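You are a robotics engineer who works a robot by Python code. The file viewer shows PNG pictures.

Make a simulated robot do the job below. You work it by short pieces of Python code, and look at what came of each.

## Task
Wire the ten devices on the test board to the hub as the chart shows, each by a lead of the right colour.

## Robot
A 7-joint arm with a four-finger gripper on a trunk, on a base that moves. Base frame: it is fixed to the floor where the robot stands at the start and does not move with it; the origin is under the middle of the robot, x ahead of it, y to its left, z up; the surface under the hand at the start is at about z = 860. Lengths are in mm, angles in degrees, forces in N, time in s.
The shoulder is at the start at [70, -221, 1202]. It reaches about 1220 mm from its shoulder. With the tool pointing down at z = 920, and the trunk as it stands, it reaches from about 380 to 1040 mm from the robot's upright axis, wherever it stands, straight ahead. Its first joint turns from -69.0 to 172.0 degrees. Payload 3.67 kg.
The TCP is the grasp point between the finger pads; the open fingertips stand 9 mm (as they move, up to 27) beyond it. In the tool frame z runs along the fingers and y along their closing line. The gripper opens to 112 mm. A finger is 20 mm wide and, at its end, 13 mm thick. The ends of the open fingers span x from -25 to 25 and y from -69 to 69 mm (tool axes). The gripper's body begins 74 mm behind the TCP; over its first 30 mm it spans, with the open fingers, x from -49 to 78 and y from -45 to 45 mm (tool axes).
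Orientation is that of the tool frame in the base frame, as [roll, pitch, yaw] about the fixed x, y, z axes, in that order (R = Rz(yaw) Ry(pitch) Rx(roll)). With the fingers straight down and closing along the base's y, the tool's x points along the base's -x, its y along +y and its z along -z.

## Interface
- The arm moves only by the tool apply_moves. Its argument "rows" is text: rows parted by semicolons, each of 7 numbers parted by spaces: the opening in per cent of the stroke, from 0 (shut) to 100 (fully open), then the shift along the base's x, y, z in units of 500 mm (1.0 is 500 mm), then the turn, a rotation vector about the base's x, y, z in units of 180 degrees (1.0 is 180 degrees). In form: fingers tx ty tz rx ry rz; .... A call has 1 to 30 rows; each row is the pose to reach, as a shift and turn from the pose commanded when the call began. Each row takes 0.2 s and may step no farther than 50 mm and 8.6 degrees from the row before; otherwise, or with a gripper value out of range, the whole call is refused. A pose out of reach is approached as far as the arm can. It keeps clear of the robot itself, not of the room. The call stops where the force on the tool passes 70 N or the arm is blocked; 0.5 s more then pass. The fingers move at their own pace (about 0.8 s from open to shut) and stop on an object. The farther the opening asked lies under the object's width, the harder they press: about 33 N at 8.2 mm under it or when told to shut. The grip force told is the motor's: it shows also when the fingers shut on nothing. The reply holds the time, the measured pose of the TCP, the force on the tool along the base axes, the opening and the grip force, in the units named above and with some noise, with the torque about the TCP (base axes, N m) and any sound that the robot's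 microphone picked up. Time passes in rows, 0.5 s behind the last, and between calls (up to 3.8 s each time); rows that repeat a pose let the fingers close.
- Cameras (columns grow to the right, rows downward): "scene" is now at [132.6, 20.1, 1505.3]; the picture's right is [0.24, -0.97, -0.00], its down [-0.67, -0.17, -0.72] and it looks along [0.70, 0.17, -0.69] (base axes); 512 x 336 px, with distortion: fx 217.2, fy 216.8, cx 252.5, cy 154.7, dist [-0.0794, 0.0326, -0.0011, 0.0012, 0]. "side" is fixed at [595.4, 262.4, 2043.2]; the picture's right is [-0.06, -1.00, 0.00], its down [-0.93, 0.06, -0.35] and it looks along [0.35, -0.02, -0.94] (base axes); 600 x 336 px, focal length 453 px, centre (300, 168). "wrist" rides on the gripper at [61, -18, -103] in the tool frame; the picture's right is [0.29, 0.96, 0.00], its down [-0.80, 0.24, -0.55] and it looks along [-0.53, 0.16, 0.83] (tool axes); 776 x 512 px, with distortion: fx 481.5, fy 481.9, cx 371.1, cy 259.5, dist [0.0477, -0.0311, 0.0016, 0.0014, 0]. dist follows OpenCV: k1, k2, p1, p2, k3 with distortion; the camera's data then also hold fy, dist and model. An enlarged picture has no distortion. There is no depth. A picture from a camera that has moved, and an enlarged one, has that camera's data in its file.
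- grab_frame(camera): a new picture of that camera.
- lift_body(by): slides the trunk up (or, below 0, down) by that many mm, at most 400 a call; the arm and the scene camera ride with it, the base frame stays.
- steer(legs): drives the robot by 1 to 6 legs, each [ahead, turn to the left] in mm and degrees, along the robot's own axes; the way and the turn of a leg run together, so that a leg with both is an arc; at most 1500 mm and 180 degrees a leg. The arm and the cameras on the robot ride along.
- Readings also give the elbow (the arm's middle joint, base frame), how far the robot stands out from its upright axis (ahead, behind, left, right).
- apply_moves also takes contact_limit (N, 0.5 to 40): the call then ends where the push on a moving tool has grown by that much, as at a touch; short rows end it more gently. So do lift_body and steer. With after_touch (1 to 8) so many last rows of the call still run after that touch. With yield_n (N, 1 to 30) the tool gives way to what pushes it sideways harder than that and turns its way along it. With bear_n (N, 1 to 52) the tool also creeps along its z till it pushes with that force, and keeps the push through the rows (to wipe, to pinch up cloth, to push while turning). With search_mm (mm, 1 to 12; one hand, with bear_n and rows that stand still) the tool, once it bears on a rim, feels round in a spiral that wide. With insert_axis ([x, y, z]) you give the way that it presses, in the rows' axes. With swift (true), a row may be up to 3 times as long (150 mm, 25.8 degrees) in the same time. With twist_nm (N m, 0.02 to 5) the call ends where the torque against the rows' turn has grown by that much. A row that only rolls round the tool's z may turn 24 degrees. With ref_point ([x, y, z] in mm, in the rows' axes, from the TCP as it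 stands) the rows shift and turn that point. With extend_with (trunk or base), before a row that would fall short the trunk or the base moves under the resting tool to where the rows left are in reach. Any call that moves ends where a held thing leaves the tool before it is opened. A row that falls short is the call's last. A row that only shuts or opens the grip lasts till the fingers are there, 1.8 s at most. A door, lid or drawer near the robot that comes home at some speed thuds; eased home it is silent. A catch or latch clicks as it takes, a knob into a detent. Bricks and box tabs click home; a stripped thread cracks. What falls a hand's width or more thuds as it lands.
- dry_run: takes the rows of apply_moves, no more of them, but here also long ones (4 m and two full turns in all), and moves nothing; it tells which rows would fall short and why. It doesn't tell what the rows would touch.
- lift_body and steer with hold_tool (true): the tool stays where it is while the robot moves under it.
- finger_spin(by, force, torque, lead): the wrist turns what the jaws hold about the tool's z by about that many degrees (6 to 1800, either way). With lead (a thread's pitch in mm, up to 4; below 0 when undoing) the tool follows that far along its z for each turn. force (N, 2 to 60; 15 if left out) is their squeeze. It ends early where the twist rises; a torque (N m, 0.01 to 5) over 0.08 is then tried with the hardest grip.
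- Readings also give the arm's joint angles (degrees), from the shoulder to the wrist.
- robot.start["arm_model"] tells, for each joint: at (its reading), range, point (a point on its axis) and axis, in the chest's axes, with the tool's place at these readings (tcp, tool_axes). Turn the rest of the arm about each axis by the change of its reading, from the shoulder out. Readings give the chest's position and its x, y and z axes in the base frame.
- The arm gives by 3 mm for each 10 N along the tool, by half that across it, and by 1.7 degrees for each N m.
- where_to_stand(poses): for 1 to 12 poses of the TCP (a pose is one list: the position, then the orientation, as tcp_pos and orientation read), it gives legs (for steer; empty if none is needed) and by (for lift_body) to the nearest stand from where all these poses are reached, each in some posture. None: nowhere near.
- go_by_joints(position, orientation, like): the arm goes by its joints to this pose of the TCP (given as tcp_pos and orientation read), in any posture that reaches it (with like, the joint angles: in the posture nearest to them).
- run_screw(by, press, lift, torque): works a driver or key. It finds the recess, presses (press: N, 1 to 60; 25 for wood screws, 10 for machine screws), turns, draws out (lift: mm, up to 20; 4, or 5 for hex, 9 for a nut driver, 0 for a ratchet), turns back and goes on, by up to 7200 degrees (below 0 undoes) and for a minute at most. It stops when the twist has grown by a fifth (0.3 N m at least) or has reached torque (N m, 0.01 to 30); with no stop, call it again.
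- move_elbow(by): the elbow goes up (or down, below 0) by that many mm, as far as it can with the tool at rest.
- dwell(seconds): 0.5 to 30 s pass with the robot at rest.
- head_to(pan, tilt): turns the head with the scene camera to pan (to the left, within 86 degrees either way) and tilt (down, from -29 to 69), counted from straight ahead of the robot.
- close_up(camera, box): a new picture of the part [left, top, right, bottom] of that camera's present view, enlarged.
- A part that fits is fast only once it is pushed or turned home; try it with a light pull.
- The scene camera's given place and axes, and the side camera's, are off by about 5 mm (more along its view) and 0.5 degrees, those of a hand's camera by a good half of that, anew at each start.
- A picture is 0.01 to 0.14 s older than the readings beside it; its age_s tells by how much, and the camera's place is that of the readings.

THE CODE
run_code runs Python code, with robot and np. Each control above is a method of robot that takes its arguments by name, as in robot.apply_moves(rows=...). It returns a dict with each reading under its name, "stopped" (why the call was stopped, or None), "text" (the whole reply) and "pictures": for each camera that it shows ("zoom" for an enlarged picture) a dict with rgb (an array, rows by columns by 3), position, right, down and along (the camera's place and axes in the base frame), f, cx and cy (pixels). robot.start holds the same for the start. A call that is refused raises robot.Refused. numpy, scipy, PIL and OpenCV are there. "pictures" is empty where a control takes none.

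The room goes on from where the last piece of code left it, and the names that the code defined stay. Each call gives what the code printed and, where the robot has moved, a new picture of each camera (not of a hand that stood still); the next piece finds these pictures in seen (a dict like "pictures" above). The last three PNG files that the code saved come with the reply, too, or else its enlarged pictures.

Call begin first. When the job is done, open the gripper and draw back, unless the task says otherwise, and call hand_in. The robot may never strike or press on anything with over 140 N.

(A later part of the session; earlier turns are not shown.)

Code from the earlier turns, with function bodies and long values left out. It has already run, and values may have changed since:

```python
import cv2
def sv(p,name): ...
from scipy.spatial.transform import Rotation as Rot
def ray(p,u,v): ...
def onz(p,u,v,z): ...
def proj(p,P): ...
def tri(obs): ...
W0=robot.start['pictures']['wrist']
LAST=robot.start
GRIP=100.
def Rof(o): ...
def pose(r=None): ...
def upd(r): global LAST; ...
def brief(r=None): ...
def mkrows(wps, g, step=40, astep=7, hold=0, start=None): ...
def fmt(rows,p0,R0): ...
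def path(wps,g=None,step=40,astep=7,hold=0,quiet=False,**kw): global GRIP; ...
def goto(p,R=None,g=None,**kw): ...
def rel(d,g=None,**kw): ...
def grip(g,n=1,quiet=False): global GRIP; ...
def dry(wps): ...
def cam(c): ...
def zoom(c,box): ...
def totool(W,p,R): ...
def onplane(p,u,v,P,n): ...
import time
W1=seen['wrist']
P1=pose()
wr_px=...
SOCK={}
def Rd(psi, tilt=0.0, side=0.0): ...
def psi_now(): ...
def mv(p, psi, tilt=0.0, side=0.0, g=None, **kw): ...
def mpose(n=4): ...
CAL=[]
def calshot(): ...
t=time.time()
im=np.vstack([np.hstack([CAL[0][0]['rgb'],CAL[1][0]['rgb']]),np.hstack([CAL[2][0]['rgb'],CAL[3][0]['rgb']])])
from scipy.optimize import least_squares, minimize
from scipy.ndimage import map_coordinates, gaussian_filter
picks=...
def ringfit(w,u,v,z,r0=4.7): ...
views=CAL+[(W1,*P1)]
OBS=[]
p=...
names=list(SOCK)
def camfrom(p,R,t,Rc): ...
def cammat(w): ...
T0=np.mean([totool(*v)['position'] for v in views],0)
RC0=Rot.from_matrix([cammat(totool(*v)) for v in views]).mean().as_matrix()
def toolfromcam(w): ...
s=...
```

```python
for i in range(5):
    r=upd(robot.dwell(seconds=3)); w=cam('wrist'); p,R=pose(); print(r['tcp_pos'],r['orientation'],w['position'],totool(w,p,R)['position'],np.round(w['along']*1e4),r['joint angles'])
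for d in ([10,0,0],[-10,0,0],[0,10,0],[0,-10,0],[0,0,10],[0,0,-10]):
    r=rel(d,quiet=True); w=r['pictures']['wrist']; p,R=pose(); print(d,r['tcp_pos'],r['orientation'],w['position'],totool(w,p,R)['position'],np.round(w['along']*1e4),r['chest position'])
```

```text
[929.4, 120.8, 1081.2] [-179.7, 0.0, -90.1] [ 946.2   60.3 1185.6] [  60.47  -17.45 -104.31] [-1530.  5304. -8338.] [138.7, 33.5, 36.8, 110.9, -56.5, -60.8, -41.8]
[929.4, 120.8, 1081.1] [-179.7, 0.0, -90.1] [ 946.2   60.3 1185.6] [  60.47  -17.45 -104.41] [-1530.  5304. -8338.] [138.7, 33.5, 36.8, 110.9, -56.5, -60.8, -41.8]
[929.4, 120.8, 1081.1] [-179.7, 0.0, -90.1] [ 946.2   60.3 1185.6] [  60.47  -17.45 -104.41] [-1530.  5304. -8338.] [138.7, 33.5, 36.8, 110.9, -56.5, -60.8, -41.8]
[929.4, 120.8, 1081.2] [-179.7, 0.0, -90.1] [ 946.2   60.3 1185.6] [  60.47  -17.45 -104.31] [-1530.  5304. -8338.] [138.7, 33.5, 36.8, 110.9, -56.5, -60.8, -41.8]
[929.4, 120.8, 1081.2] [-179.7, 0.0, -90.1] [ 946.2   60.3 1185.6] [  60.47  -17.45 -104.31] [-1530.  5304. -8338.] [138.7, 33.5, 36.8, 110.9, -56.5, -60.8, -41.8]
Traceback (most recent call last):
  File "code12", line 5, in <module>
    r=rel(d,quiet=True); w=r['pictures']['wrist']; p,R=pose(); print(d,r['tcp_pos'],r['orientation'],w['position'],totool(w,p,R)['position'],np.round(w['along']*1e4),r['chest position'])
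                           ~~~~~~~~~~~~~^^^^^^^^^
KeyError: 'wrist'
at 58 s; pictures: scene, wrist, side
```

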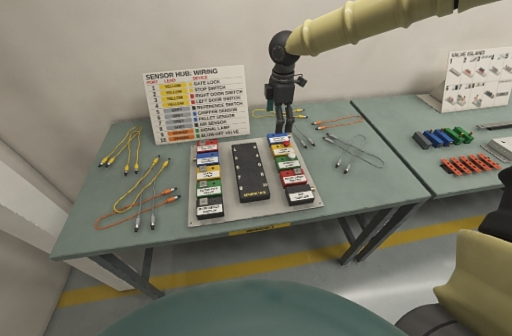

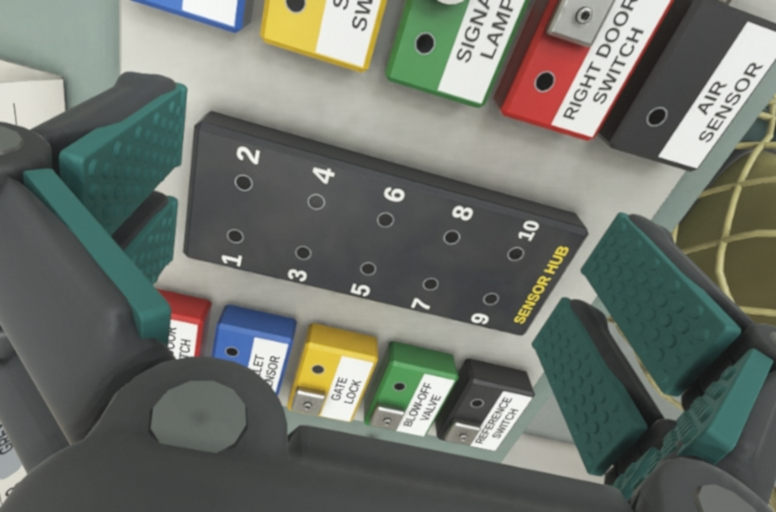

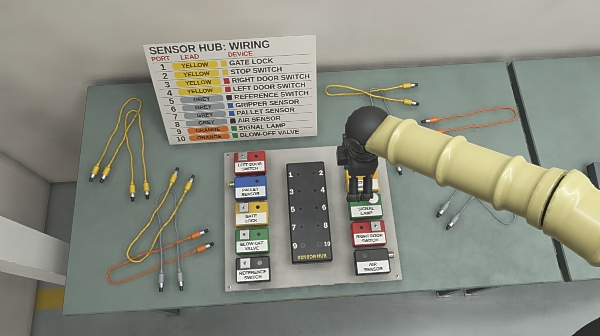

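```python
X=s.x[6:].reshape(-1,3); SOCK={k:X[i].copy() for i,k in enumerate(names)}
TC=T0+s.x[:3]; RC=Rot.from_rotvec(s.x[3:6]/100).as_matrix()@RC0
def wcam(w):
    Q=camfrom(*toolfromcam(w),TC,RC); Q.update({k:w[k] for k in ('f','cx','cy','rgb')}); Q['fy']=w.get('fy',w['f'])
    if 'dist' in w: Q['dist']=w['dist']
    else: Q.pop('dist')
    return Q
n0=len(CAL)
for p,psi,tilt in [([950,150,1030],270,-30),([900,150,1020],320,0),([960,200,1030],330,-25),([860,230,1010],240,15),([830,230,1020],180,20),([900,230,1030],180,-35),([900,300,1030],90,-30),([950,280,1020],40,0),([900,290,1020],120,15)]:
    mv(p,psi,tilt,quiet=True); robot.dwell(seconds=0.7); p,R,sd=mpose(1); CAL.append((cam('wrist'),p,R))
ims=[]
for w,p,R in CAL[n0:]:
    im=w['rgb'].copy(); q=proj(wcam(w),[SOCK[k] for k in names])
    for k,(u,v) in zip(names,q):
        if 0<u<776 and 0<v<512: cv2.circle(im,(int(u),int(v)),14,(255,0,255),1); cv2.putText(im,k,(int(u)+14,int(v)),0,0.6,(0,255,255),2)
    ims.append(cv2.resize(im,None,fx=.67,fy=.67,interpolation=cv2.INTER_AREA))
sv(np.vstack([np.hstack(ims[i:i+3]) for i in (0,3,6)]),'a.png')
```

```text
at 92 s; pictures: scene, wrist, side, a.png
```

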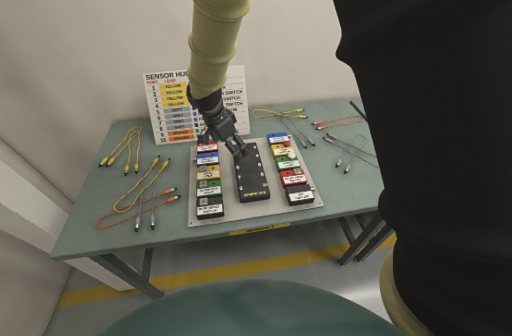

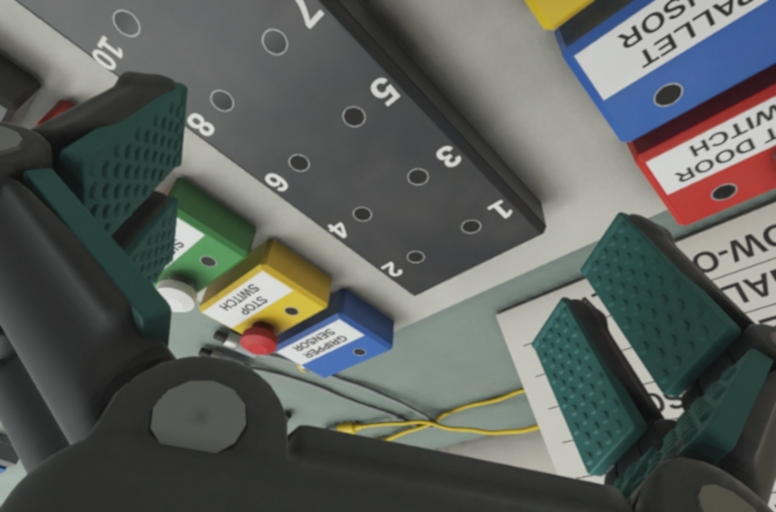

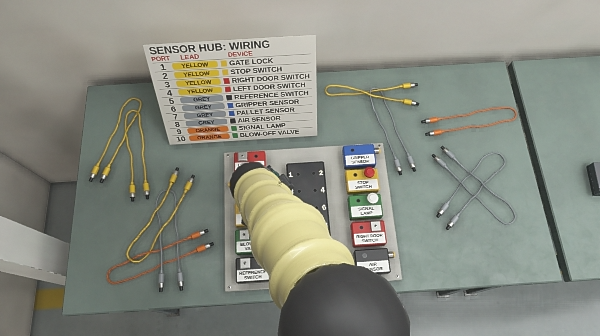

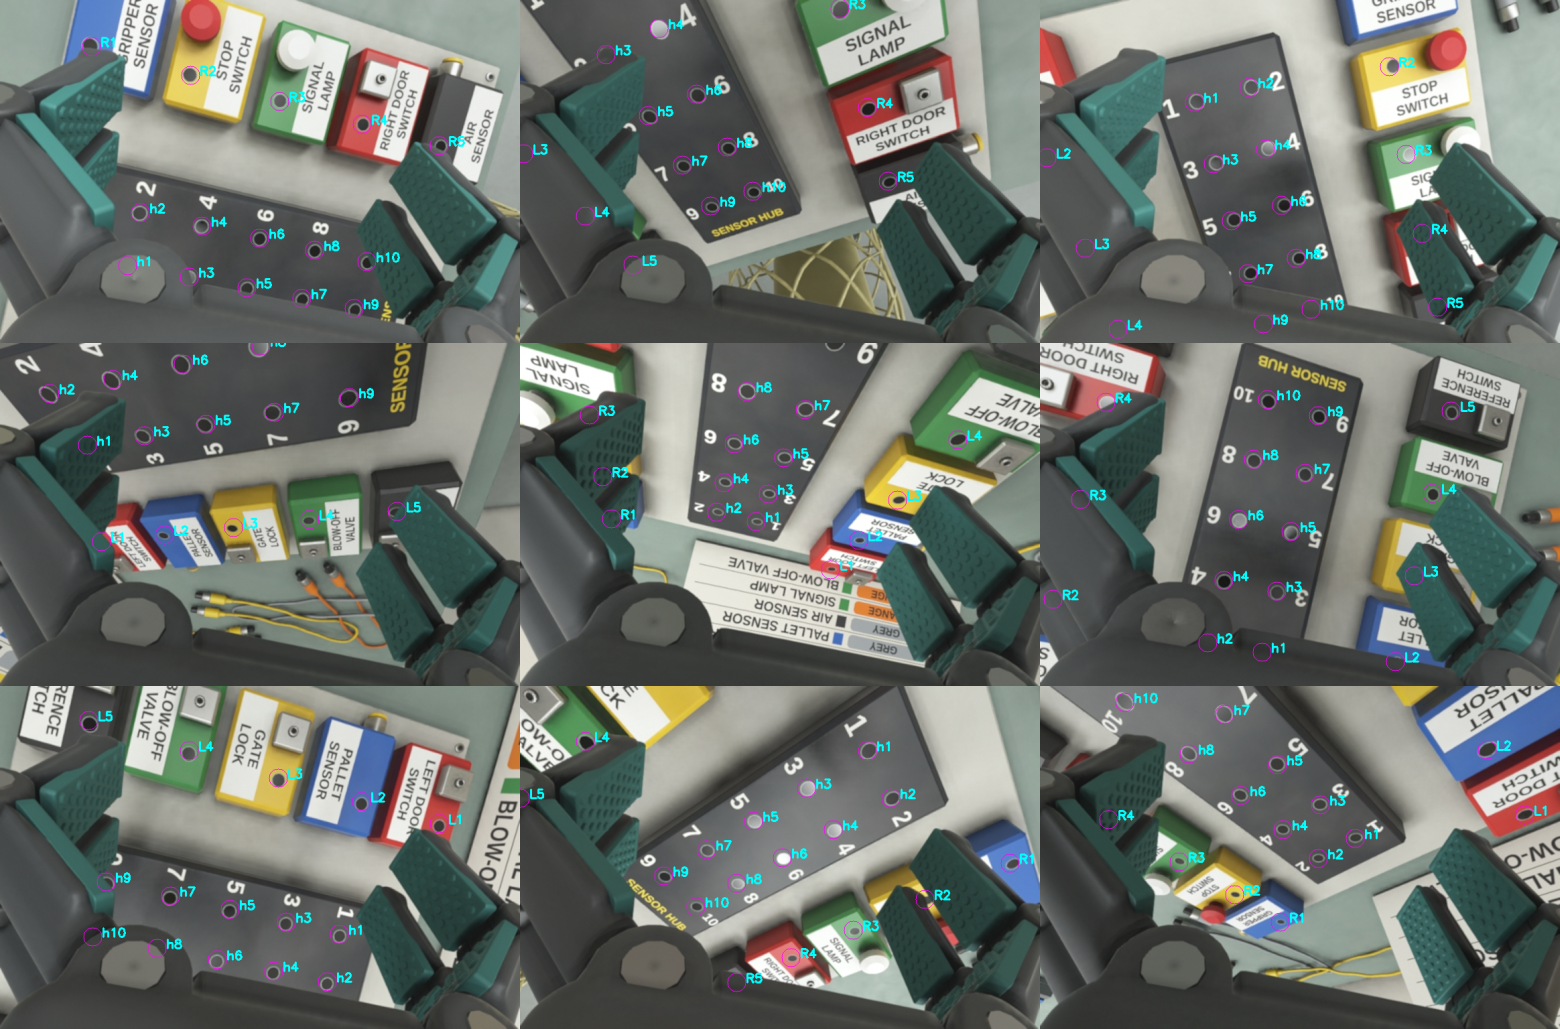

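```python
vis=['R1 R2 R3 R4 R5 h2 h4 h6 h8 h5 h7 h9','h4 h5 h6 h7 h8 h9 h10 R3 R4 R5','h1 h2 h3 h4 h5 h6 h7 h8 R2 R3','h2 h4 h6 h3 h5 h7 h9 L2 L3 L4','h1 h2 h3 h4 h5 h6 h7 h8 L2 L3 L4','h3 h4 h5 h6 h7 h8 h9 h10 L4 L5 R4','L1 L2 L3 L4 L5 h1 h2 h3 h4 h5 h6 h7','h1 h2 h3 h4 h5 h6 h7 h8 h9 h10 L4 R1 R3 R4','h1 h2 h3 h4 h5 h6 h7 h8 h10 L1 L2 R1 R2 R3']
for v,ks in zip(CAL[n0:],vis):
    views.append(v); c=wcam(v[0])
    for k in ks.split():
        u,vv=proj(c,SOCK[k])[0]; uv,d=ringfit(c,u,vv,901)
        if np.hypot(*d)<2.5: OBS.append((len(views)-1,k,uv))
        else: print('bad',k,d)
def res(x):
    t=T0+x[:3];Rc=Rot.from_rotvec(x[3:6]/100).as_matrix()@RC0;X=x[6:].reshape(-1,3);out=[]
    cs=[camfrom(*toolfromcam(w),t,Rc) for w,p,R in views]
    for i,k,uv in OBS: out+=list(proj(cs[i],X[names.index(k)])[0]-uv)
    return np.array(out)
s=least_squares(res,s.x,loss='soft_l1',f_scale=.5)
print('rms',np.sqrt(np.mean(s.fun**2)),s.x[:3],np.degrees(s.x[3:6]/100),T0)
X=s.x[6:].reshape(-1,3); SOCK={k:X[i].copy() for i,k in enumerate(names)}
for k in names: print(k,SOCK[k])
e=s.fun.reshape(-1,2)
for i,v in enumerate(views):
    m=[j for j,o in enumerate(OBS) if o[0]==i]; pt,Rt=toolfromcam(v[0])
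    print(i,e[m].mean(0),e[m].std(0),'tcp-true',v[1]-pt,np.degrees(Rot.from_matrix(v[2]@Rt.T).as_rotvec()),'T',totool(*v)['position'])
TC=T0+s.x[:3]; RC=Rot.from_rotvec(s.x[3:6]/100).as_matrix()@RC0
```

```text
bad h1 [7.61 8.79]
bad h2 [ 2.95 11.5 ]
bad h3 [-1.77  2.49]
bad h4 [ 2.22 -4.03]
bad R2 [ 0.16 -2.71]
bad R3 [ 2.82 10.5 ]
bad R4 [ 1.88 -9.59]
bad R1 [ 1.9  -1.95]
rms 0.9381833844733763 [ 3.22 -6.8  -1.77] [-0.05 -0.13 -0.09] [  61.23  -19.12 -104.33]
h1 [1006.08  248.67  899.62]
h2 [1006.51  206.6   899.99]
h3 [957.76 248.63 900.16]
h4 [958.   206.53 900.27]
h5 [909.72 248.25 900.08]
h6 [909.98 206.27 900.18]
h7 [861.68 248.04 900.22]
h8 [861.9  206.1  900.14]
h9 [813.98 247.91 900.6 ]
h10 [813.82 205.86 900.07]
L1 [1065.53  360.38  899.93]
L2 [993.09 359.87 899.95]
L3 [920.91 359.42 900.18]
L4 [849.17 359.28 899.96]
L5 [777.17 358.79 900.58]
R1 [1068.23   94.89  898.46]
R2 [995.06  95.36 899.28]
R3 [922.56  95.29 900.12]
R4 [850.69  94.76 900.75]
R5 [779.12  94.2  902.31]
0 [-0.01  0.29] [0.39 0.34] tcp-true [-0.02  1.32 -0.85] [-0.    0.09  0.09] T [  61.42  -20.35 -105.08]
1 [-0.7   0.91] [0.24 0.4 ] tcp-true [ 1.56 -0.64 -1.  ] [-0.05 -0.13 -0.09] T [  62.76  -18.62 -104.88]
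2 [-0.31 -0.13] [0.37 0.23] tcp-true [ 1.39  0.2  -0.19] [-0.1   0.11  0.02] T [  62.86  -18.95 -103.99]
3 [ 0.36 -0.01] [0.16 0.24] tcp-true [-0.21  0.51 -0.36] [-0.03 -0.01  0.01] T [  60.63  -18.98 -104.73]
4 [0.82 0.11] [0.44 0.32] tcp-true [ 1.52 -0.57  0.09] [0.08 0.05 0.03] T [  60.53  -17.47 -104.35]
5 [ 0.06 -0.34] [0.52 0.22] tcp-true [-2.02  1.29  1.39] [ 0.01  0.01 -0.03] T [  59.2   -20.37 -102.93]
6 [0.46 0.68] [0.66 0.66] tcp-true [ 0.72  1.13 -2.43] [-0.01  0.09 -0.09] T [  63.44  -18.22 -105.89]
7 [-0.39 -0.79] [0.34 0.34] tcp-true [ 1.72  1.79 -0.33] [0.06 0.01 0.03] T [  60.98  -16.68 -104.69]
8 [-3.05  2.25] [0.09 0.17] tcp-true [-0.12  4.54 -1.32] [ 0.17 -0.07  0.06] T [  63.89  -15.62 -104.49]
9 [ 2.95 -1.16] [0.66 0.4 ] tcp-true [-0.08  0.85 -0.49] [0.08 0.09 0.11] T [  61.77  -19.27 -105.05]
10 [-0.88  0.13] [0.39 0.29] tcp-true [ 0.35 -0.39  0.06] [ 0.09 -0.16 -0.06] T [  61.25  -18.7  -104.58]
11 [-0.84 -0.32] [0.21 0.2 ] tcp-true [ 0.74 -0.85 -0.42] [-0.   -0.07 -0.07] T [  61.94  -18.27 -104.33]
12 [ 0.54 -1.24] [0.51 0.38] tcp-true [ 0.4   2.07 -1.17] [-0.13  0.06  0.18] T [  59.82  -19.66 -106.46]
13 [-1.17  0.08] [0.27 0.21] tcp-true [-2.29  1.93 -0.26] [-0.07 -0.11 -0.01] T [  61.84  -15.97 -104.56]
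14 [0.43 0.8 ] [0.25 0.25] tcp-true [-1.1   0.2   0.29] [-0.09 -0.12 -0.1 ] T [  60.34  -18.34 -104.01]
at 92 s; pictures: none, as the robot has not moved
```

```python
nv=len(views)
def res(x):
    t=T0+x[:3];Rc=Rot.from_rotvec(x[3:6]/100).as_matrix()@RC0;X=x[6:66].reshape(-1,3);D=x[66:].reshape(-1,6);out=[]
    cs=[]
    for (w,p,R),d in zip(views,D):
        pt,Rt=toolfromcam(w); cs.append(camfrom(pt+d[:3],Rot.from_rotvec(np.radians(d[3:])).as_matrix()@Rt,t,Rc))
    for i,k,uv in OBS: out+=list((proj(cs[i],X[names.index(k)])[0]-uv)/0.2)
    return np.r_[out,(D[:,:3]/0.7).ravel(),(D[:,3:]/0.07).ravel()]
s2=least_squares(res,np.r_[s.x,np.zeros(nv*6)],loss='soft_l1',f_scale=2)
print('rms',np.sqrt(np.mean(s2.fun[:2*len(OBS)]**2))*.2,s2.x[:3],np.degrees(s2.x[3:6]/100))
X=s2.x[6:66].reshape(-1,3); SOCK={k:X[i].copy() for i,k in enumerate(names)}
for k in names: print(k,SOCK[k])
print(s2.x[66:].reshape(-1,6))
TC=T0+s2.x[:3]; RC=Rot.from_rotvec(s2.x[3:6]/100).as_matrix()@RC0
print(TC)
mv([900,-150,1040],180,-20)
```

```text
rms 0.08549834542977636 [ 3.41 -5.17 -2.29] [ 0.2 -0.2  0.1]
h1 [1005.96  248.47  901.06]
h2 [1006.12  206.55  901.1 ]
h3 [957.98 248.27 901.14]
h4 [958.16 206.34 901.17]
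h5 [910.06 248.12 901.05]
h6 [910.2  206.18 901.12]
h7 [862.13 247.96 901.14]
h8 [862.3  206.01 901.18]
h9 [814.18 247.76 901.1 ]
h10 [814.33 205.8  901.03]
L1 [1065.55  359.68  901.14]
L2 [993.58 359.35 901.11]
L3 [921.67 359.1  900.95]
L4 [849.68 358.89 900.9 ]
L5 [777.78 358.56 900.92]
R1 [1066.45   95.79  901.08]
R2 [994.53  95.59 901.11]
R3 [922.54  95.4  901.2 ]
R4 [850.74  95.09 901.12]
R5 [778.96  94.72 901.49]
[[ 0.23  0.36  0.12 -0.03 -0.    0.06]
 [ 0.63 -0.49 -0.07 -0.02 -0.01  0.03]
 [-0.16  0.08 -0.14 -0.02 -0.02  0.  ]
 [ 0.82 -0.13  0.01  0.03  0.02 -0.  ]
 [-0.3  -0.52  0.28  0.    0.03  0.05]
 [-0.86  0.66  0.4   0.04  0.01 -0.03]
 [-0.64  0.08 -1.39 -0.01 -0.01 -0.06]
 [ 0.8   0.22 -0.3  -0.   -0.03 -0.01]
 [-0.12  1.72 -0.01  0.03  0.    0.  ]
 [-0.69 -0.25 -0.37 -0.02  0.04  0.05]
 [ 0.1  -0.76  0.61 -0.   -0.05 -0.04]
 [-0.22 -0.83  0.26  0.    0.02 -0.03]
 [ 0.47  0.71  0.43  0.06  0.02  0.03]
 [-0.46  0.02 -0.57 -0.02  0.02 -0.02]
 [ 0.44 -0.36  0.38 -0.04 -0.06  0.03]]
[  64.65  -24.29 -106.62]
t 95.5 p [902.1, -152.3, 1037.4] o [-179.8, -20.3, -179.7] F [1.2, -0.4, 0.3] T [0.0, 0.05, -0.01] w 112.0 gf 0.0 stop None
at 96 s; pictures: scene, wrist, side
```

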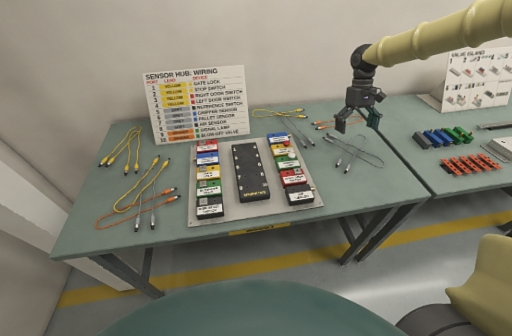

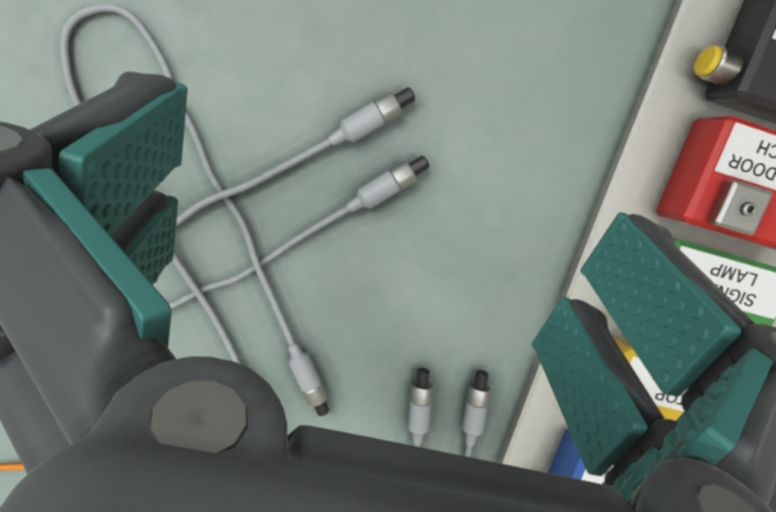

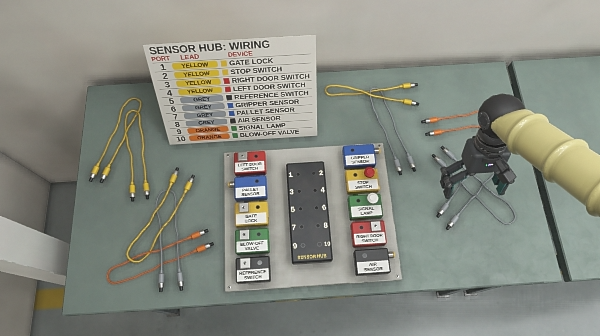

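```python
def ortho(c,x0,x1,y0,y1,z,sc=2.,grid=50):
    xs=x1-np.arange(int((x1-x0)*sc))/sc; ys=y1-np.arange(int((y1-y0)*sc))/sc
    Xg,Yg=np.meshgrid(xs,ys,indexing='ij'); P=np.stack([Xg,Yg,np.full_like(Xg,z)],-1).reshape(-1,3)
    q=fproj(c,P).reshape(len(xs),len(ys),2).astype(np.float32)
    im=cv2.remap(c['rgb'],q[...,0],q[...,1],cv2.INTER_CUBIC)
    if grid:
        for x in range(int(np.ceil(x0/grid))*grid,int(x1),grid):
            v=int(round((x1-x)*sc)); cv2.line(im,(0,v),(10,v),(255,255,255),1); cv2.putText(im,str(x),(12,v+4),0,.4,(255,255,255),1)
            for y in range(int(np.ceil(y0/grid))*grid,int(y1),grid): cv2.drawMarker(im,(int(round((y1-y)*sc)),v),(255,0,255),0,5)
        for y in range(int(np.ceil(y0/grid))*grid,int(y1),grid):
            u=int(round((y1-y)*sc)); cv2.line(im,(u,0),(u,10),(255,255,255),1); cv2.putText(im,str(y),(u-12,22),0,.4,(255,255,255),1)
    return im
def fproj(p,P):
    P=np.atleast_2d(P)-np.array(p['position']); z=P@np.array(p['along']); z=np.where(z<1,1e-3,z)
    x=np.clip(P@np.array(p['right'])/z,-1.5,1.5); y=np.clip(P@np.array(p['down'])/z,-1.5,1.5)
    if 'dist' in p:
        k1,k2,p1,p2,k3=p['dist']; r2=x*x+y*y; f=1+k1*r2+k2*r2*r2
        x,y=x*f+2*p1*x*y+p2*(r2+2*x*x),y*f+p1*(r2+2*y*y)+2*p2*x*y
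    return np.stack([p['f']*x+p['cx'],p.get('fy',p['f'])*y+p['cy']],1)
z=wcam(zoom('wrist',[300,70,470,230]))
Wa=wcam(seen['wrist']); Wb=wcam(W0)
print('tip',tri([(Wa,410,95),(Wb,395,189.5)]),tri([(Wa,425,162),(Wb,402,223)]))
print('cable x',tri([(Wa,226,194),(Wb,289,236)]))
sv(ortho(z,820,920,-170,-70,867,8,10),'a.png')
sv(zoom('wrist',[560,20,776,260]),'b.png')
print(onz(Wa,681,0,860),onz(Wa,540,360,860),onz(Wa,687,0,866),onz(Wa,545,360,866))
```

```text
tip (array([ 841.56, -134.67,  867.91]), [0.39, 0.39]) (array([ 875.64, -115.22,  869.69]), [0.0, 0.0])
cable x (array([ 926.15, -225.67,  868.89]), [1.46, 1.46])
[744.39   6.45 860.  ] [984.2    7.25 860.  ] [745.96   6.33 866.  ] [981.24   7.04 866.  ]
at 96 s; pictures: a.png, b.png
```

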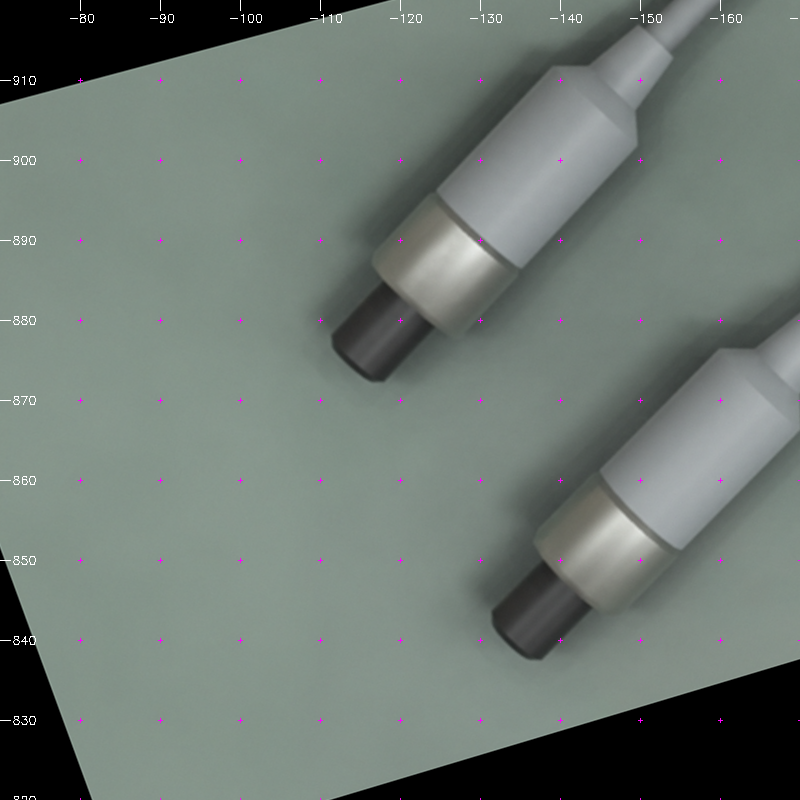

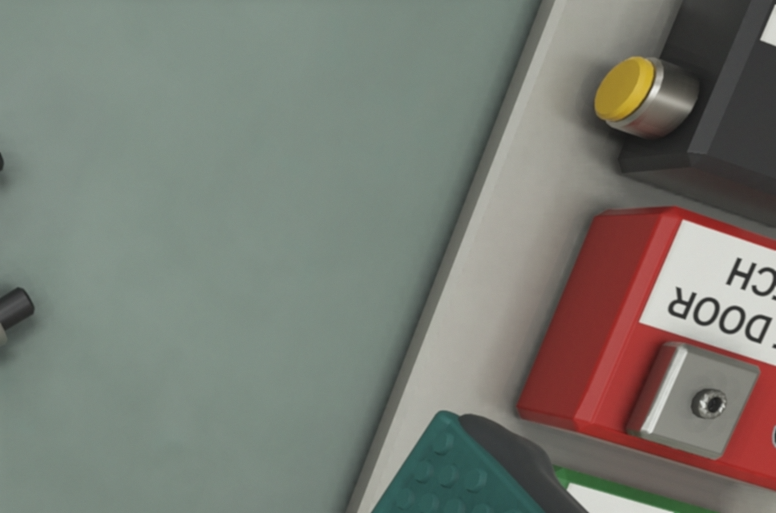

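```python
mv([1020,-130,1180],180,-25,quiet=True); robot.dwell(seconds=.5); Wr=wcam(cam('wrist')); brief()
sv(Wr['rgb'],'b.png')
mv([1130,-100,1100],180,-25,quiet=True); robot.dwell(seconds=.5); Wr2=wcam(cam('wrist')); brief()
sv(ortho(Wr2,1000,1350,-420,200,863,2),'a.png')
for y in (-50,227,520):
    dry([([750,y,1000],Rd(180)),([700,y,950],Rd(180,45)),([700,y,886],Rd(180,90))])
print(robot.where_to_stand(poses=[[700,-50,886,*Rot.from_matrix(Rd(180,89)).as_euler('xyz',degrees=True)],[1066,96,940,*Rot.from_matrix(Rd(90)).as_euler('xyz',degrees=True)]]))
```

```text
t 97.0 p [1022.1, -127.8, 1181.6] o [179.9, -24.7, -179.9] F [-0.2, -0.1, -0.8] T [0.0, -0.01, -0.03] w 112.0 gf 0.0 stop None
t 99.4 p [1130.6, -101.2, 1100.2] o [179.6, -25.0, -179.9] F [0.4, 1.0, 0.0] T [0.04, 0.0, 0.01] w 112.0 gf 0.0 stop None
would fall short: row 2, 3 (row 2: joint 4 at its end (1 is at the shoulder); short by 42.0 mm and 27.0 degrees; another posture of the arm reaches the last pose; with extend_with the robot looks for a place from which the rows are in reach)
would fall short: row 2, 3 (row 2: joint 4 at its end (1 is at the shoulder); short by 46.0 mm and 31.0 degrees; another posture of the arm reaches the last pose; with extend_with the robot looks for a place from which the rows are in reach)
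would fall short: row 3 (row 3: the arm would meet the robot's body; short by 48.0 mm and 34.0 degrees; another posture of the arm reaches the last pose; with extend_with the robot looks for a place from which the rows are in reach)
{'stopped': None, 'text': 'legs: []\nby: 0.0', 'legs': [], 'by': 0.0, 'pictures': {}}
at 100 s; pictures: scene, wrist, side, b.png, a.png
```

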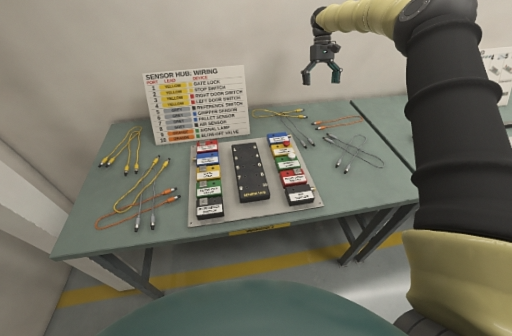

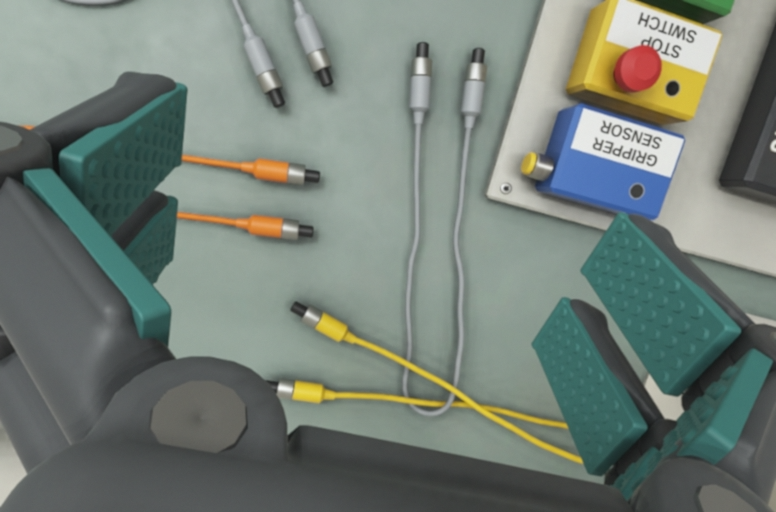

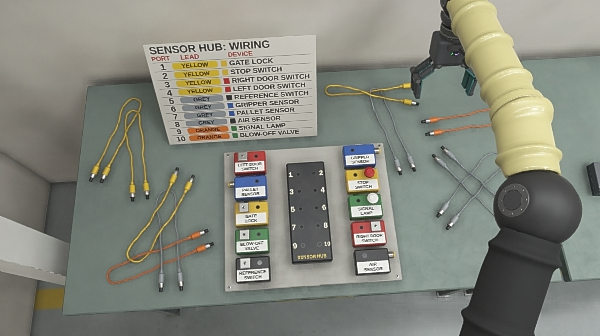

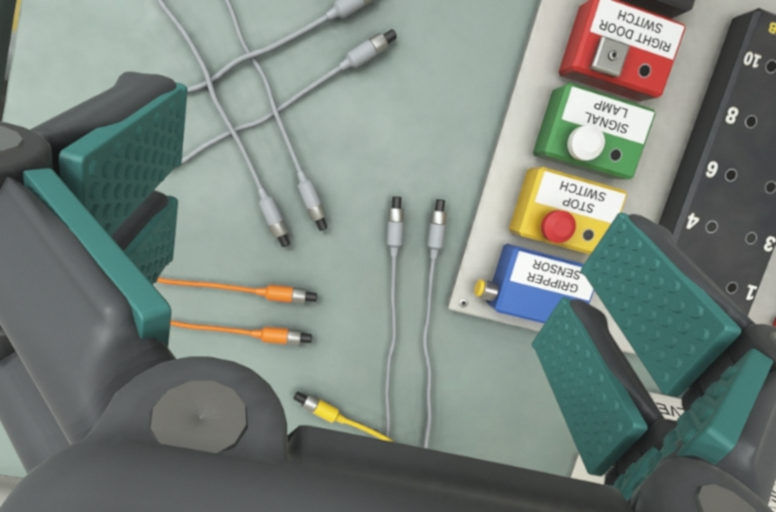

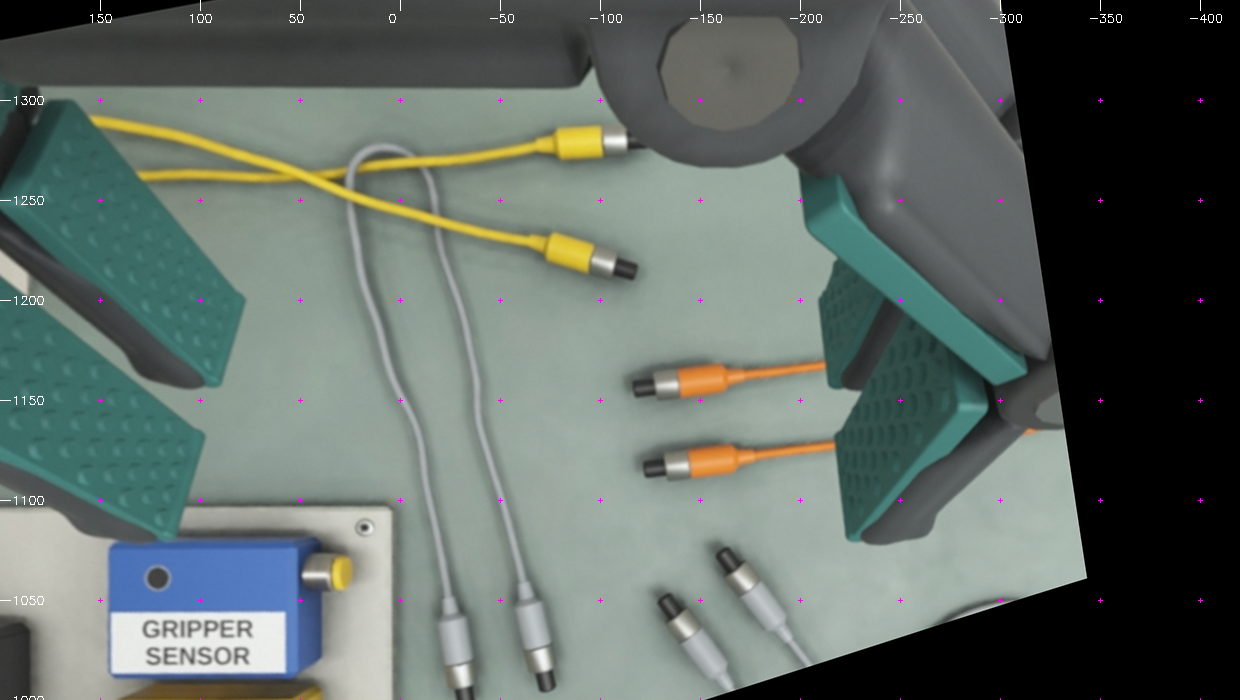

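```python
mv([900,50,1100],180,0,quiet=True); print(LAST['joint angles'],LAST['elbow'])
def dryq(wps):
    p0,R0=pose()
    return robot.dry_run(rows=fmt([(GRIP,np.array(w[0],float),w[1]) for w in wps],p0,R0))['text'][:130]
bx,by=244,322
for back in (100,200,300):
  for dy in (-371,-220,-50,100):   # staging y relative to base y
    for dz in (0,150,-150):
        o=np.array([back,by+dy,-dz])
        print(back,dy,dz,dryq([(o+[770,0,1000],Rd(180)),(o+[740,0,950],Rd(180,45)),(o+[725,0,890],Rd(180,80))]))
```

```text
[151.1, 29.7, 19.8, 114.2, -45.2, -53.8, 34.7] [554.4, -154.0, 1585.7]
100 -371 0 every row is in reach
100 -371 150 every row is in reach
100 -371 -150 would fall short: row 3 (row 3: joint 1, 4 at its end (1 is at the shoulder); short by 48.0 mm and 27.0 degrees; the last pose is 
100 -220 0 would fall short: row 3 (row 3: joint 4 at its end (1 is at the shoulder); short by 55.0 mm and 32.0 degrees; another posture of t
100 -220 150 every row is in reach
100 -220 -150 would fall short: row 3 (row 3: joint 4 at its end (1 is at the shoulder); short by 63.0 mm and 36.0 degrees; the last pose is in 
100 -50 0 every row is in reach
100 -50 150 every row is in reach
100 -50 -150 would fall short: row 3 (row 3: joint 4 at its end (1 is at the shoulder); short by 41.0 mm and 23.0 degrees; the last pose is in 
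100 100 0 every row is in reach
100 100 150 every row is in reach
100 100 -150 every row is in reach
200 -371 0 every row is in reach
200 -371 150 every row is in reach
200 -371 -150 every row is in reach
200 -220 0 every row is in reach
200 -220 150 every row is in reach
200 -220 -150 every row is in reach
200 -50 0 every row is in reach
200 -50 150 every row is in reach
200 -50 -150 every row is in reach
200 100 0 every row is in reach
200 100 150 every row is in reach
200 100 -150 every row is in reach
300 -371 0 every row is in reach
300 -371 150 every row is in reach
300 -371 -150 every row is in reach
300 -220 0 every row is in reach
300 -220 150 every row is in reach
300 -220 -150 every row is in reach
300 -50 0 every row is in reach
300 -50 150 every row is in reach
300 -50 -150 every row is in reach
300 100 0 every row is in reach
300 100 150 every row is in reach
300 100 -150 every row is in reach
at 103 s; pictures: scene, wrist, side
```

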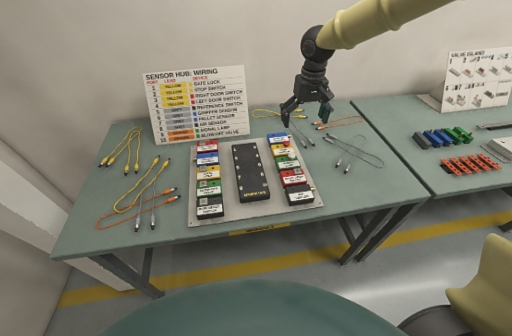

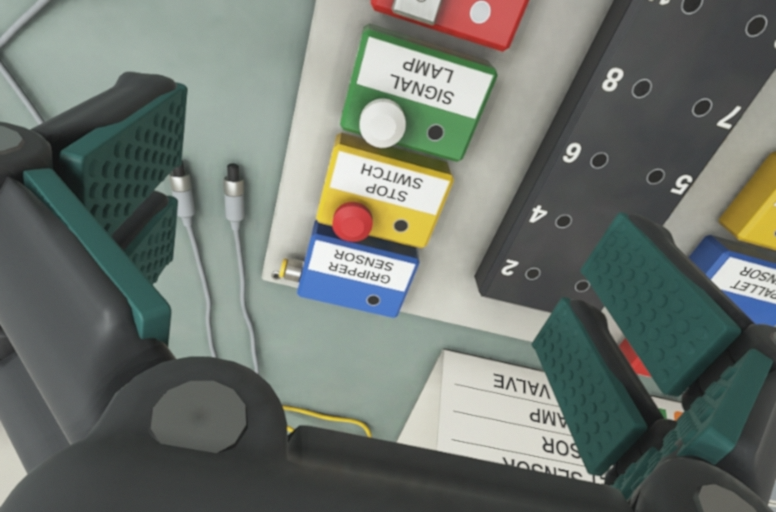

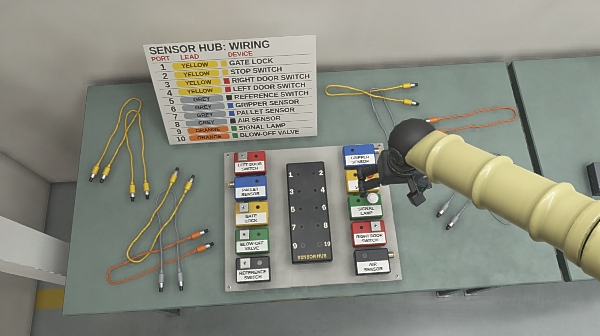

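```python
mv([930,-230,1090],180,-30,quiet=True); robot.dwell(seconds=.5)
z=wcam(zoom('wrist',[230,60,530,400])); sv(ortho(z,820,1060,-340,-100,864,4),'a.png')
mv([880,300,1150],180,-30,quiet=True)
mv([880,600,1150],180,-30,quiet=True); robot.dwell(seconds=.5); brief()
z=wcam(zoom('wrist',[170,20,600,420])); sv(ortho(z,690,1060,440,790,864,3),'b.png')
```

```text
t 111.1 p [880.0, 599.8, 1149.5] o [-179.4, -29.9, 179.6] F [0.1, 0.5, 0.2] T [0.04, -0.01, -0.01] w 112.0 gf 0.1 stop None
at 112 s; pictures: scene, wrist, side, a.png, b.png
```

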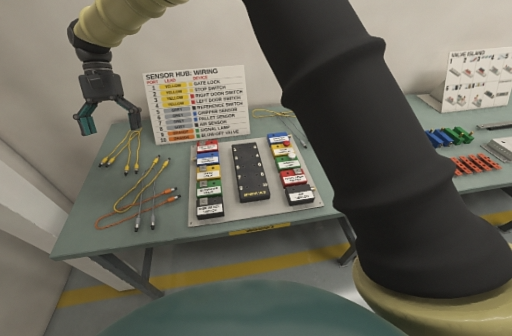

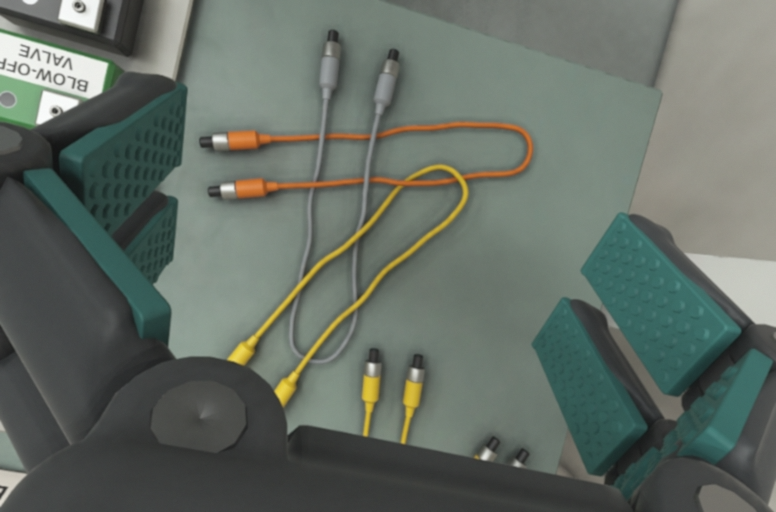

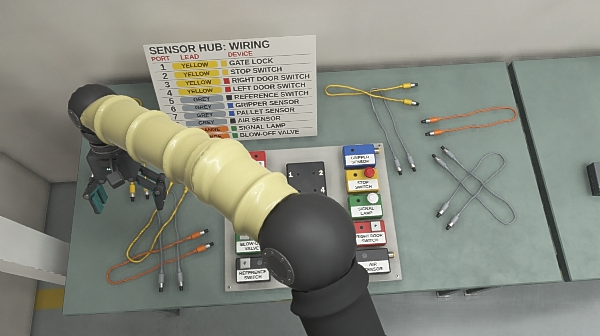

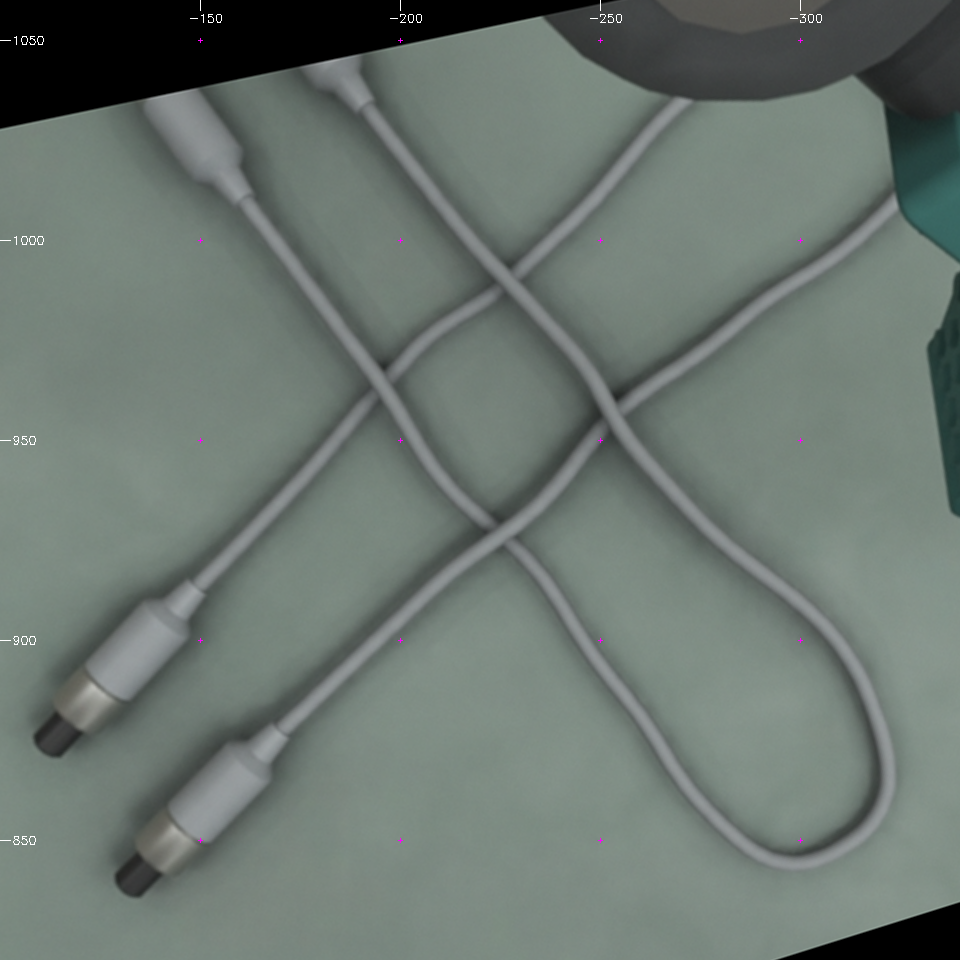

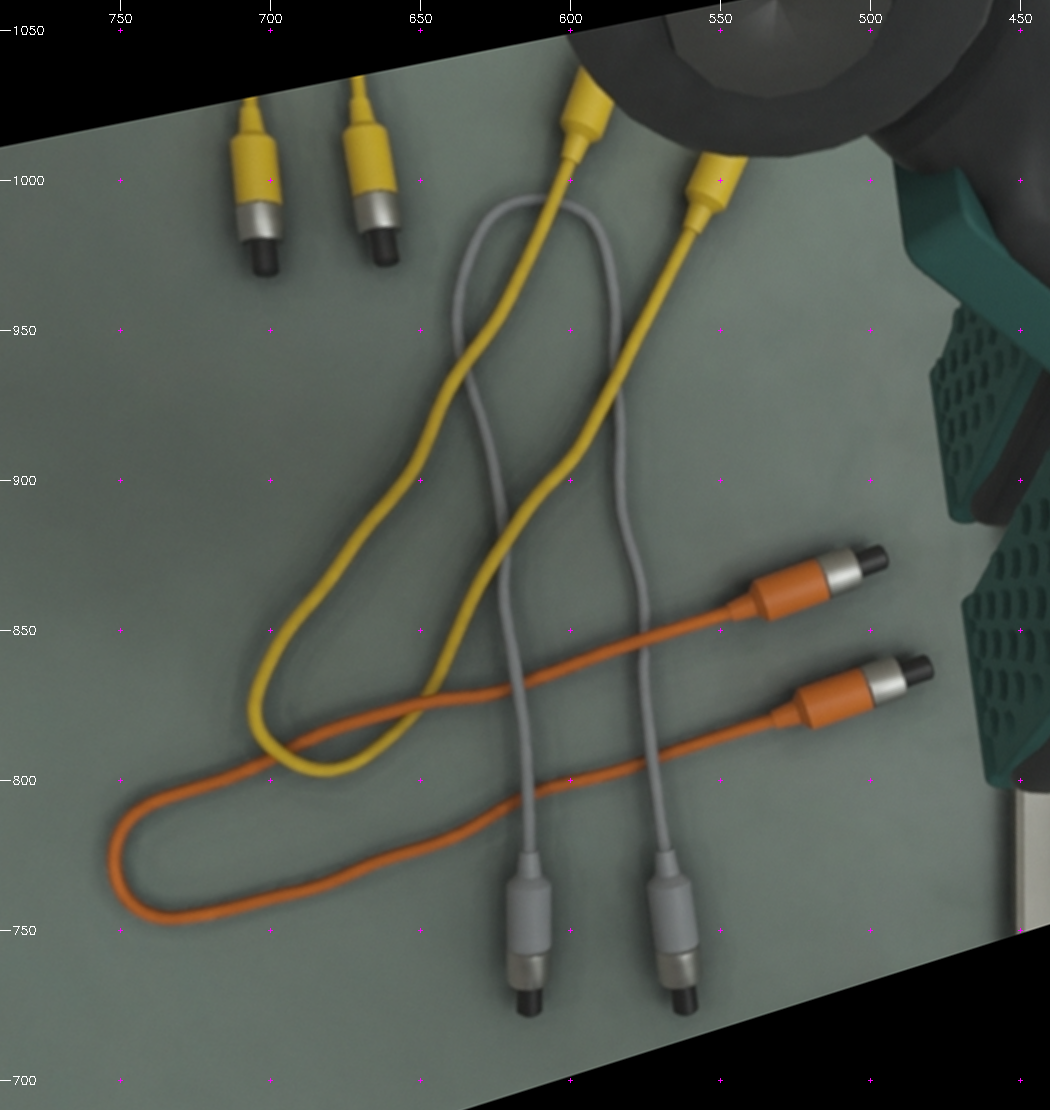

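```python
PARTS=[(0.,9.3,4.0),(-11.5,0.,7.25),(-33.,-11.5,7.0)]
def plug_edges(c,S,d,smin=-33):
    o=np.array(c['position']); v=o-S; vp=v-d*(v@d); D=np.linalg.norm(vp); e1=vp/D; e2=np.cross(d,e1)
    P=[];Q=[]; front=(v@d)>0; k=abs(v@d)/D
    for s0,s1,r in PARTS:
        ca=r/D; sa=np.sqrt(1-ca*ca)
        lo=max(s0+(0.7 if (front or r>5) else min(7,0.7+6*k)),smin)
        for sg in (1,-1):
            for s in np.arange(lo,s1-.5,1.):
                n=ca*e1+sg*sa*e2; P.append(S+s*d+r*n); Q.append(d)
    for s,r in ((9.7,3.8),(-0.2,7.2),(-11.5,7.15)):
        if s<smin: continue
        for a in np.linspace(-1.2,1.2,int(r*2.4)):
            if s>5 and front: a=a+np.pi
            P.append(S+s*d+r*(np.cos(a)*e1+np.sin(a)*e2)); Q.append(-np.sin(a)*e1+np.cos(a)*e2)
    P=np.array(P);Q=np.array(Q); q=fproj(c,P); t=fproj(c,P+.1*Q)-q; t/=np.linalg.norm(t,axis=1,keepdims=True)+1e-9
    return q,np.stack([-t[:,1],t[:,0]],1)
def grads(c,sig):
    I=c['rgb'].astype(np.float32); L=I.mean(2); ch=np.stack([L*.6,(I[...,1]-(I[...,0]+I[...,2])/2)*2.,(I[...,0]-I[...,2])*.7],-1)
    ch=cv2.GaussianBlur(ch,(0,0),sig); return cv2.Sobel(ch,cv2.CV_32F,1,0)/8*sig,cv2.Sobel(ch,cv2.CV_32F,0,1)/8*sig
def escore(G,q,n):
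    m=q.astype(np.float32)[None]
    gx=cv2.remap(G[0],m[...,0],m[...,1],cv2.INTER_LINEAR)[0]; gy=cv2.remap(G[1],m[...,0],m[...,1],cv2.INTER_LINEAR)[0]
    a=np.linalg.norm(gx*n[:,:1]+gy*n[:,1:],axis=1); b=np.linalg.norm(-gx*n[:,1:]+gy*n[:,:1],axis=1)
    return np.mean(np.sqrt(a)-.7*np.sqrt(b))
def az(a): return np.array([np.cos(np.radians(a)),np.sin(np.radians(a)),0.])
def overlay(c,S,d,smin=-33,half=42,size=420):
    q,n=plug_edges(c,S,d,smin); m=fproj(c,S-10*d)[0]; h=half*c['f']/np.linalg.norm(S-c['position']); k=size/(2*h)
    M=np.array([[k,0,size/2-k*m[0]],[0,k,size/2-k*m[1]]]); im=cv2.warpAffine(c['rgb'],M,(size,size),flags=cv2.INTER_CUBIC)
    for u,v in q@M[:,:2].T+M[:,2]: cv2.circle(im,(int(round(u)),int(round(v))),1,(255,0,255),-1)
    return im
ZT=860.
def fitplug(c,x,y,a,z=None,rng=6,arng=15):
    z=z or ZT+7.2
    ppm=c['f']/np.linalg.norm(np.array([x,y,z])-c['position'])
    G=grads(c,max(1,ppm*.8)); cand=[]
    for da in np.arange(-arng,arng+1,5):
        q,n=plug_edges(c,np.array([x,y,z])+ 12*(az(a+da)-az(a)),az(a+da)); q0=fproj(c,[x,y,z])[0]
        for dx in np.arange(-rng,rng+.1,1.):
            for dy in np.arange(-rng,rng+.1,1.):
                cand.append((escore(G,q+fproj(c,[x+dx,y+dy,z])[0]-q0,n),*(np.array([x+dx,y+dy,0])+12*(az(a+da)-az(a)))[:2],a+da))
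    cand.sort(reverse=True); G=grads(c,max(.8,ppm*.35)); best=None
    for cd in cand[:4]:
        v=np.array(cd[1:]); s=minimize(lambda v:-escore(G,*plug_edges(c,np.array([v[0],v[1],z]),az(v[2]))),v,method='Nelder-Mead',options=dict(initial_simplex=[v,v+[.7,0,0],v+[0,.7,0],v+[0,0,2]],xatol=.03,fatol=1e-3))
        if best is None or s.fun<best.fun: best=s
    v=best.x; return np.array([v[0],v[1],z]),v[2],-best.fun
t=time.time(); ims=[]
for c,x,y,a in [(Wa,883,-120,140),(Wa,848,-140,140),(Wr2,1157,-127,100),(Wr2,1045,-140,35)]:
    S,a,sc=fitplug(c,x,y,a); print(S,a,sc); ims.append(overlay(c,S,az(a)))
print(time.time()-t); sv(np.hstack(ims),'a.png')
mv([800,-50,1100],180,0,quiet=True)
r=upd(robot.steer(legs=[[-100,0]])); print(r['robot x, y, heading'],r['chest position'])
def truepose():
    return toolfromcam(cam('wrist'))
for g in (12.5,27):
    mv([760,-60,900],180,0,g=g,quiet=True); grip(g,2,True)
    r=rel([0,0,-22],step=1.5,contact_limit=3); print(truepose()[0],LAST['elbow'])
    rel([0,0,15],quiet=True)
```

```text
[ 882.26 -121.79  867.2 ] 137.03377346758384 1.612236044222306
[ 847.35 -141.7   867.2 ] 135.3939795947951 1.590030202111438
[1156.28 -127.13  867.2 ] 97.68933952565777 2.413740645797749
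[1044.07 -137.41  867.2 ] 36.24961571845869 1.4203130102195944
4.219709873199463
[145.5, 326.5, -1.5] [146.2, 325.7, 1201.8]
t 122.3 p [762.0, -60.3, 886.4] o [179.8, 0.0, -179.9] F [-0.5, 0.7, 1.3] T [-0.01, 0.05, 0.0] w 14.7 gf 0.1 stop stopped in row 11: the force on the tool changed by as much as was asked; the commanded pose now lies on the row's line, as far along as the tool got
[761.83 -61.16 886.19] [530.1, -162.4, 1518.0]
t 127.1 p [760.2, -59.1, 888.3] o [-179.9, 0.1, -179.8] F [0.1, 0.6, 0.7] T [0.03, 0.04, 0.01] w 30.5 gf 0.6 stop stopped in row 11: the force on the tool changed by as much as was asked; the commanded pose now lies on the row's line, as far along as the tool got
[759.01 -58.92 888.38] [530.3, -157.3, 1520.3]
at 128 s; pictures: scene, wrist, side, a.png
```

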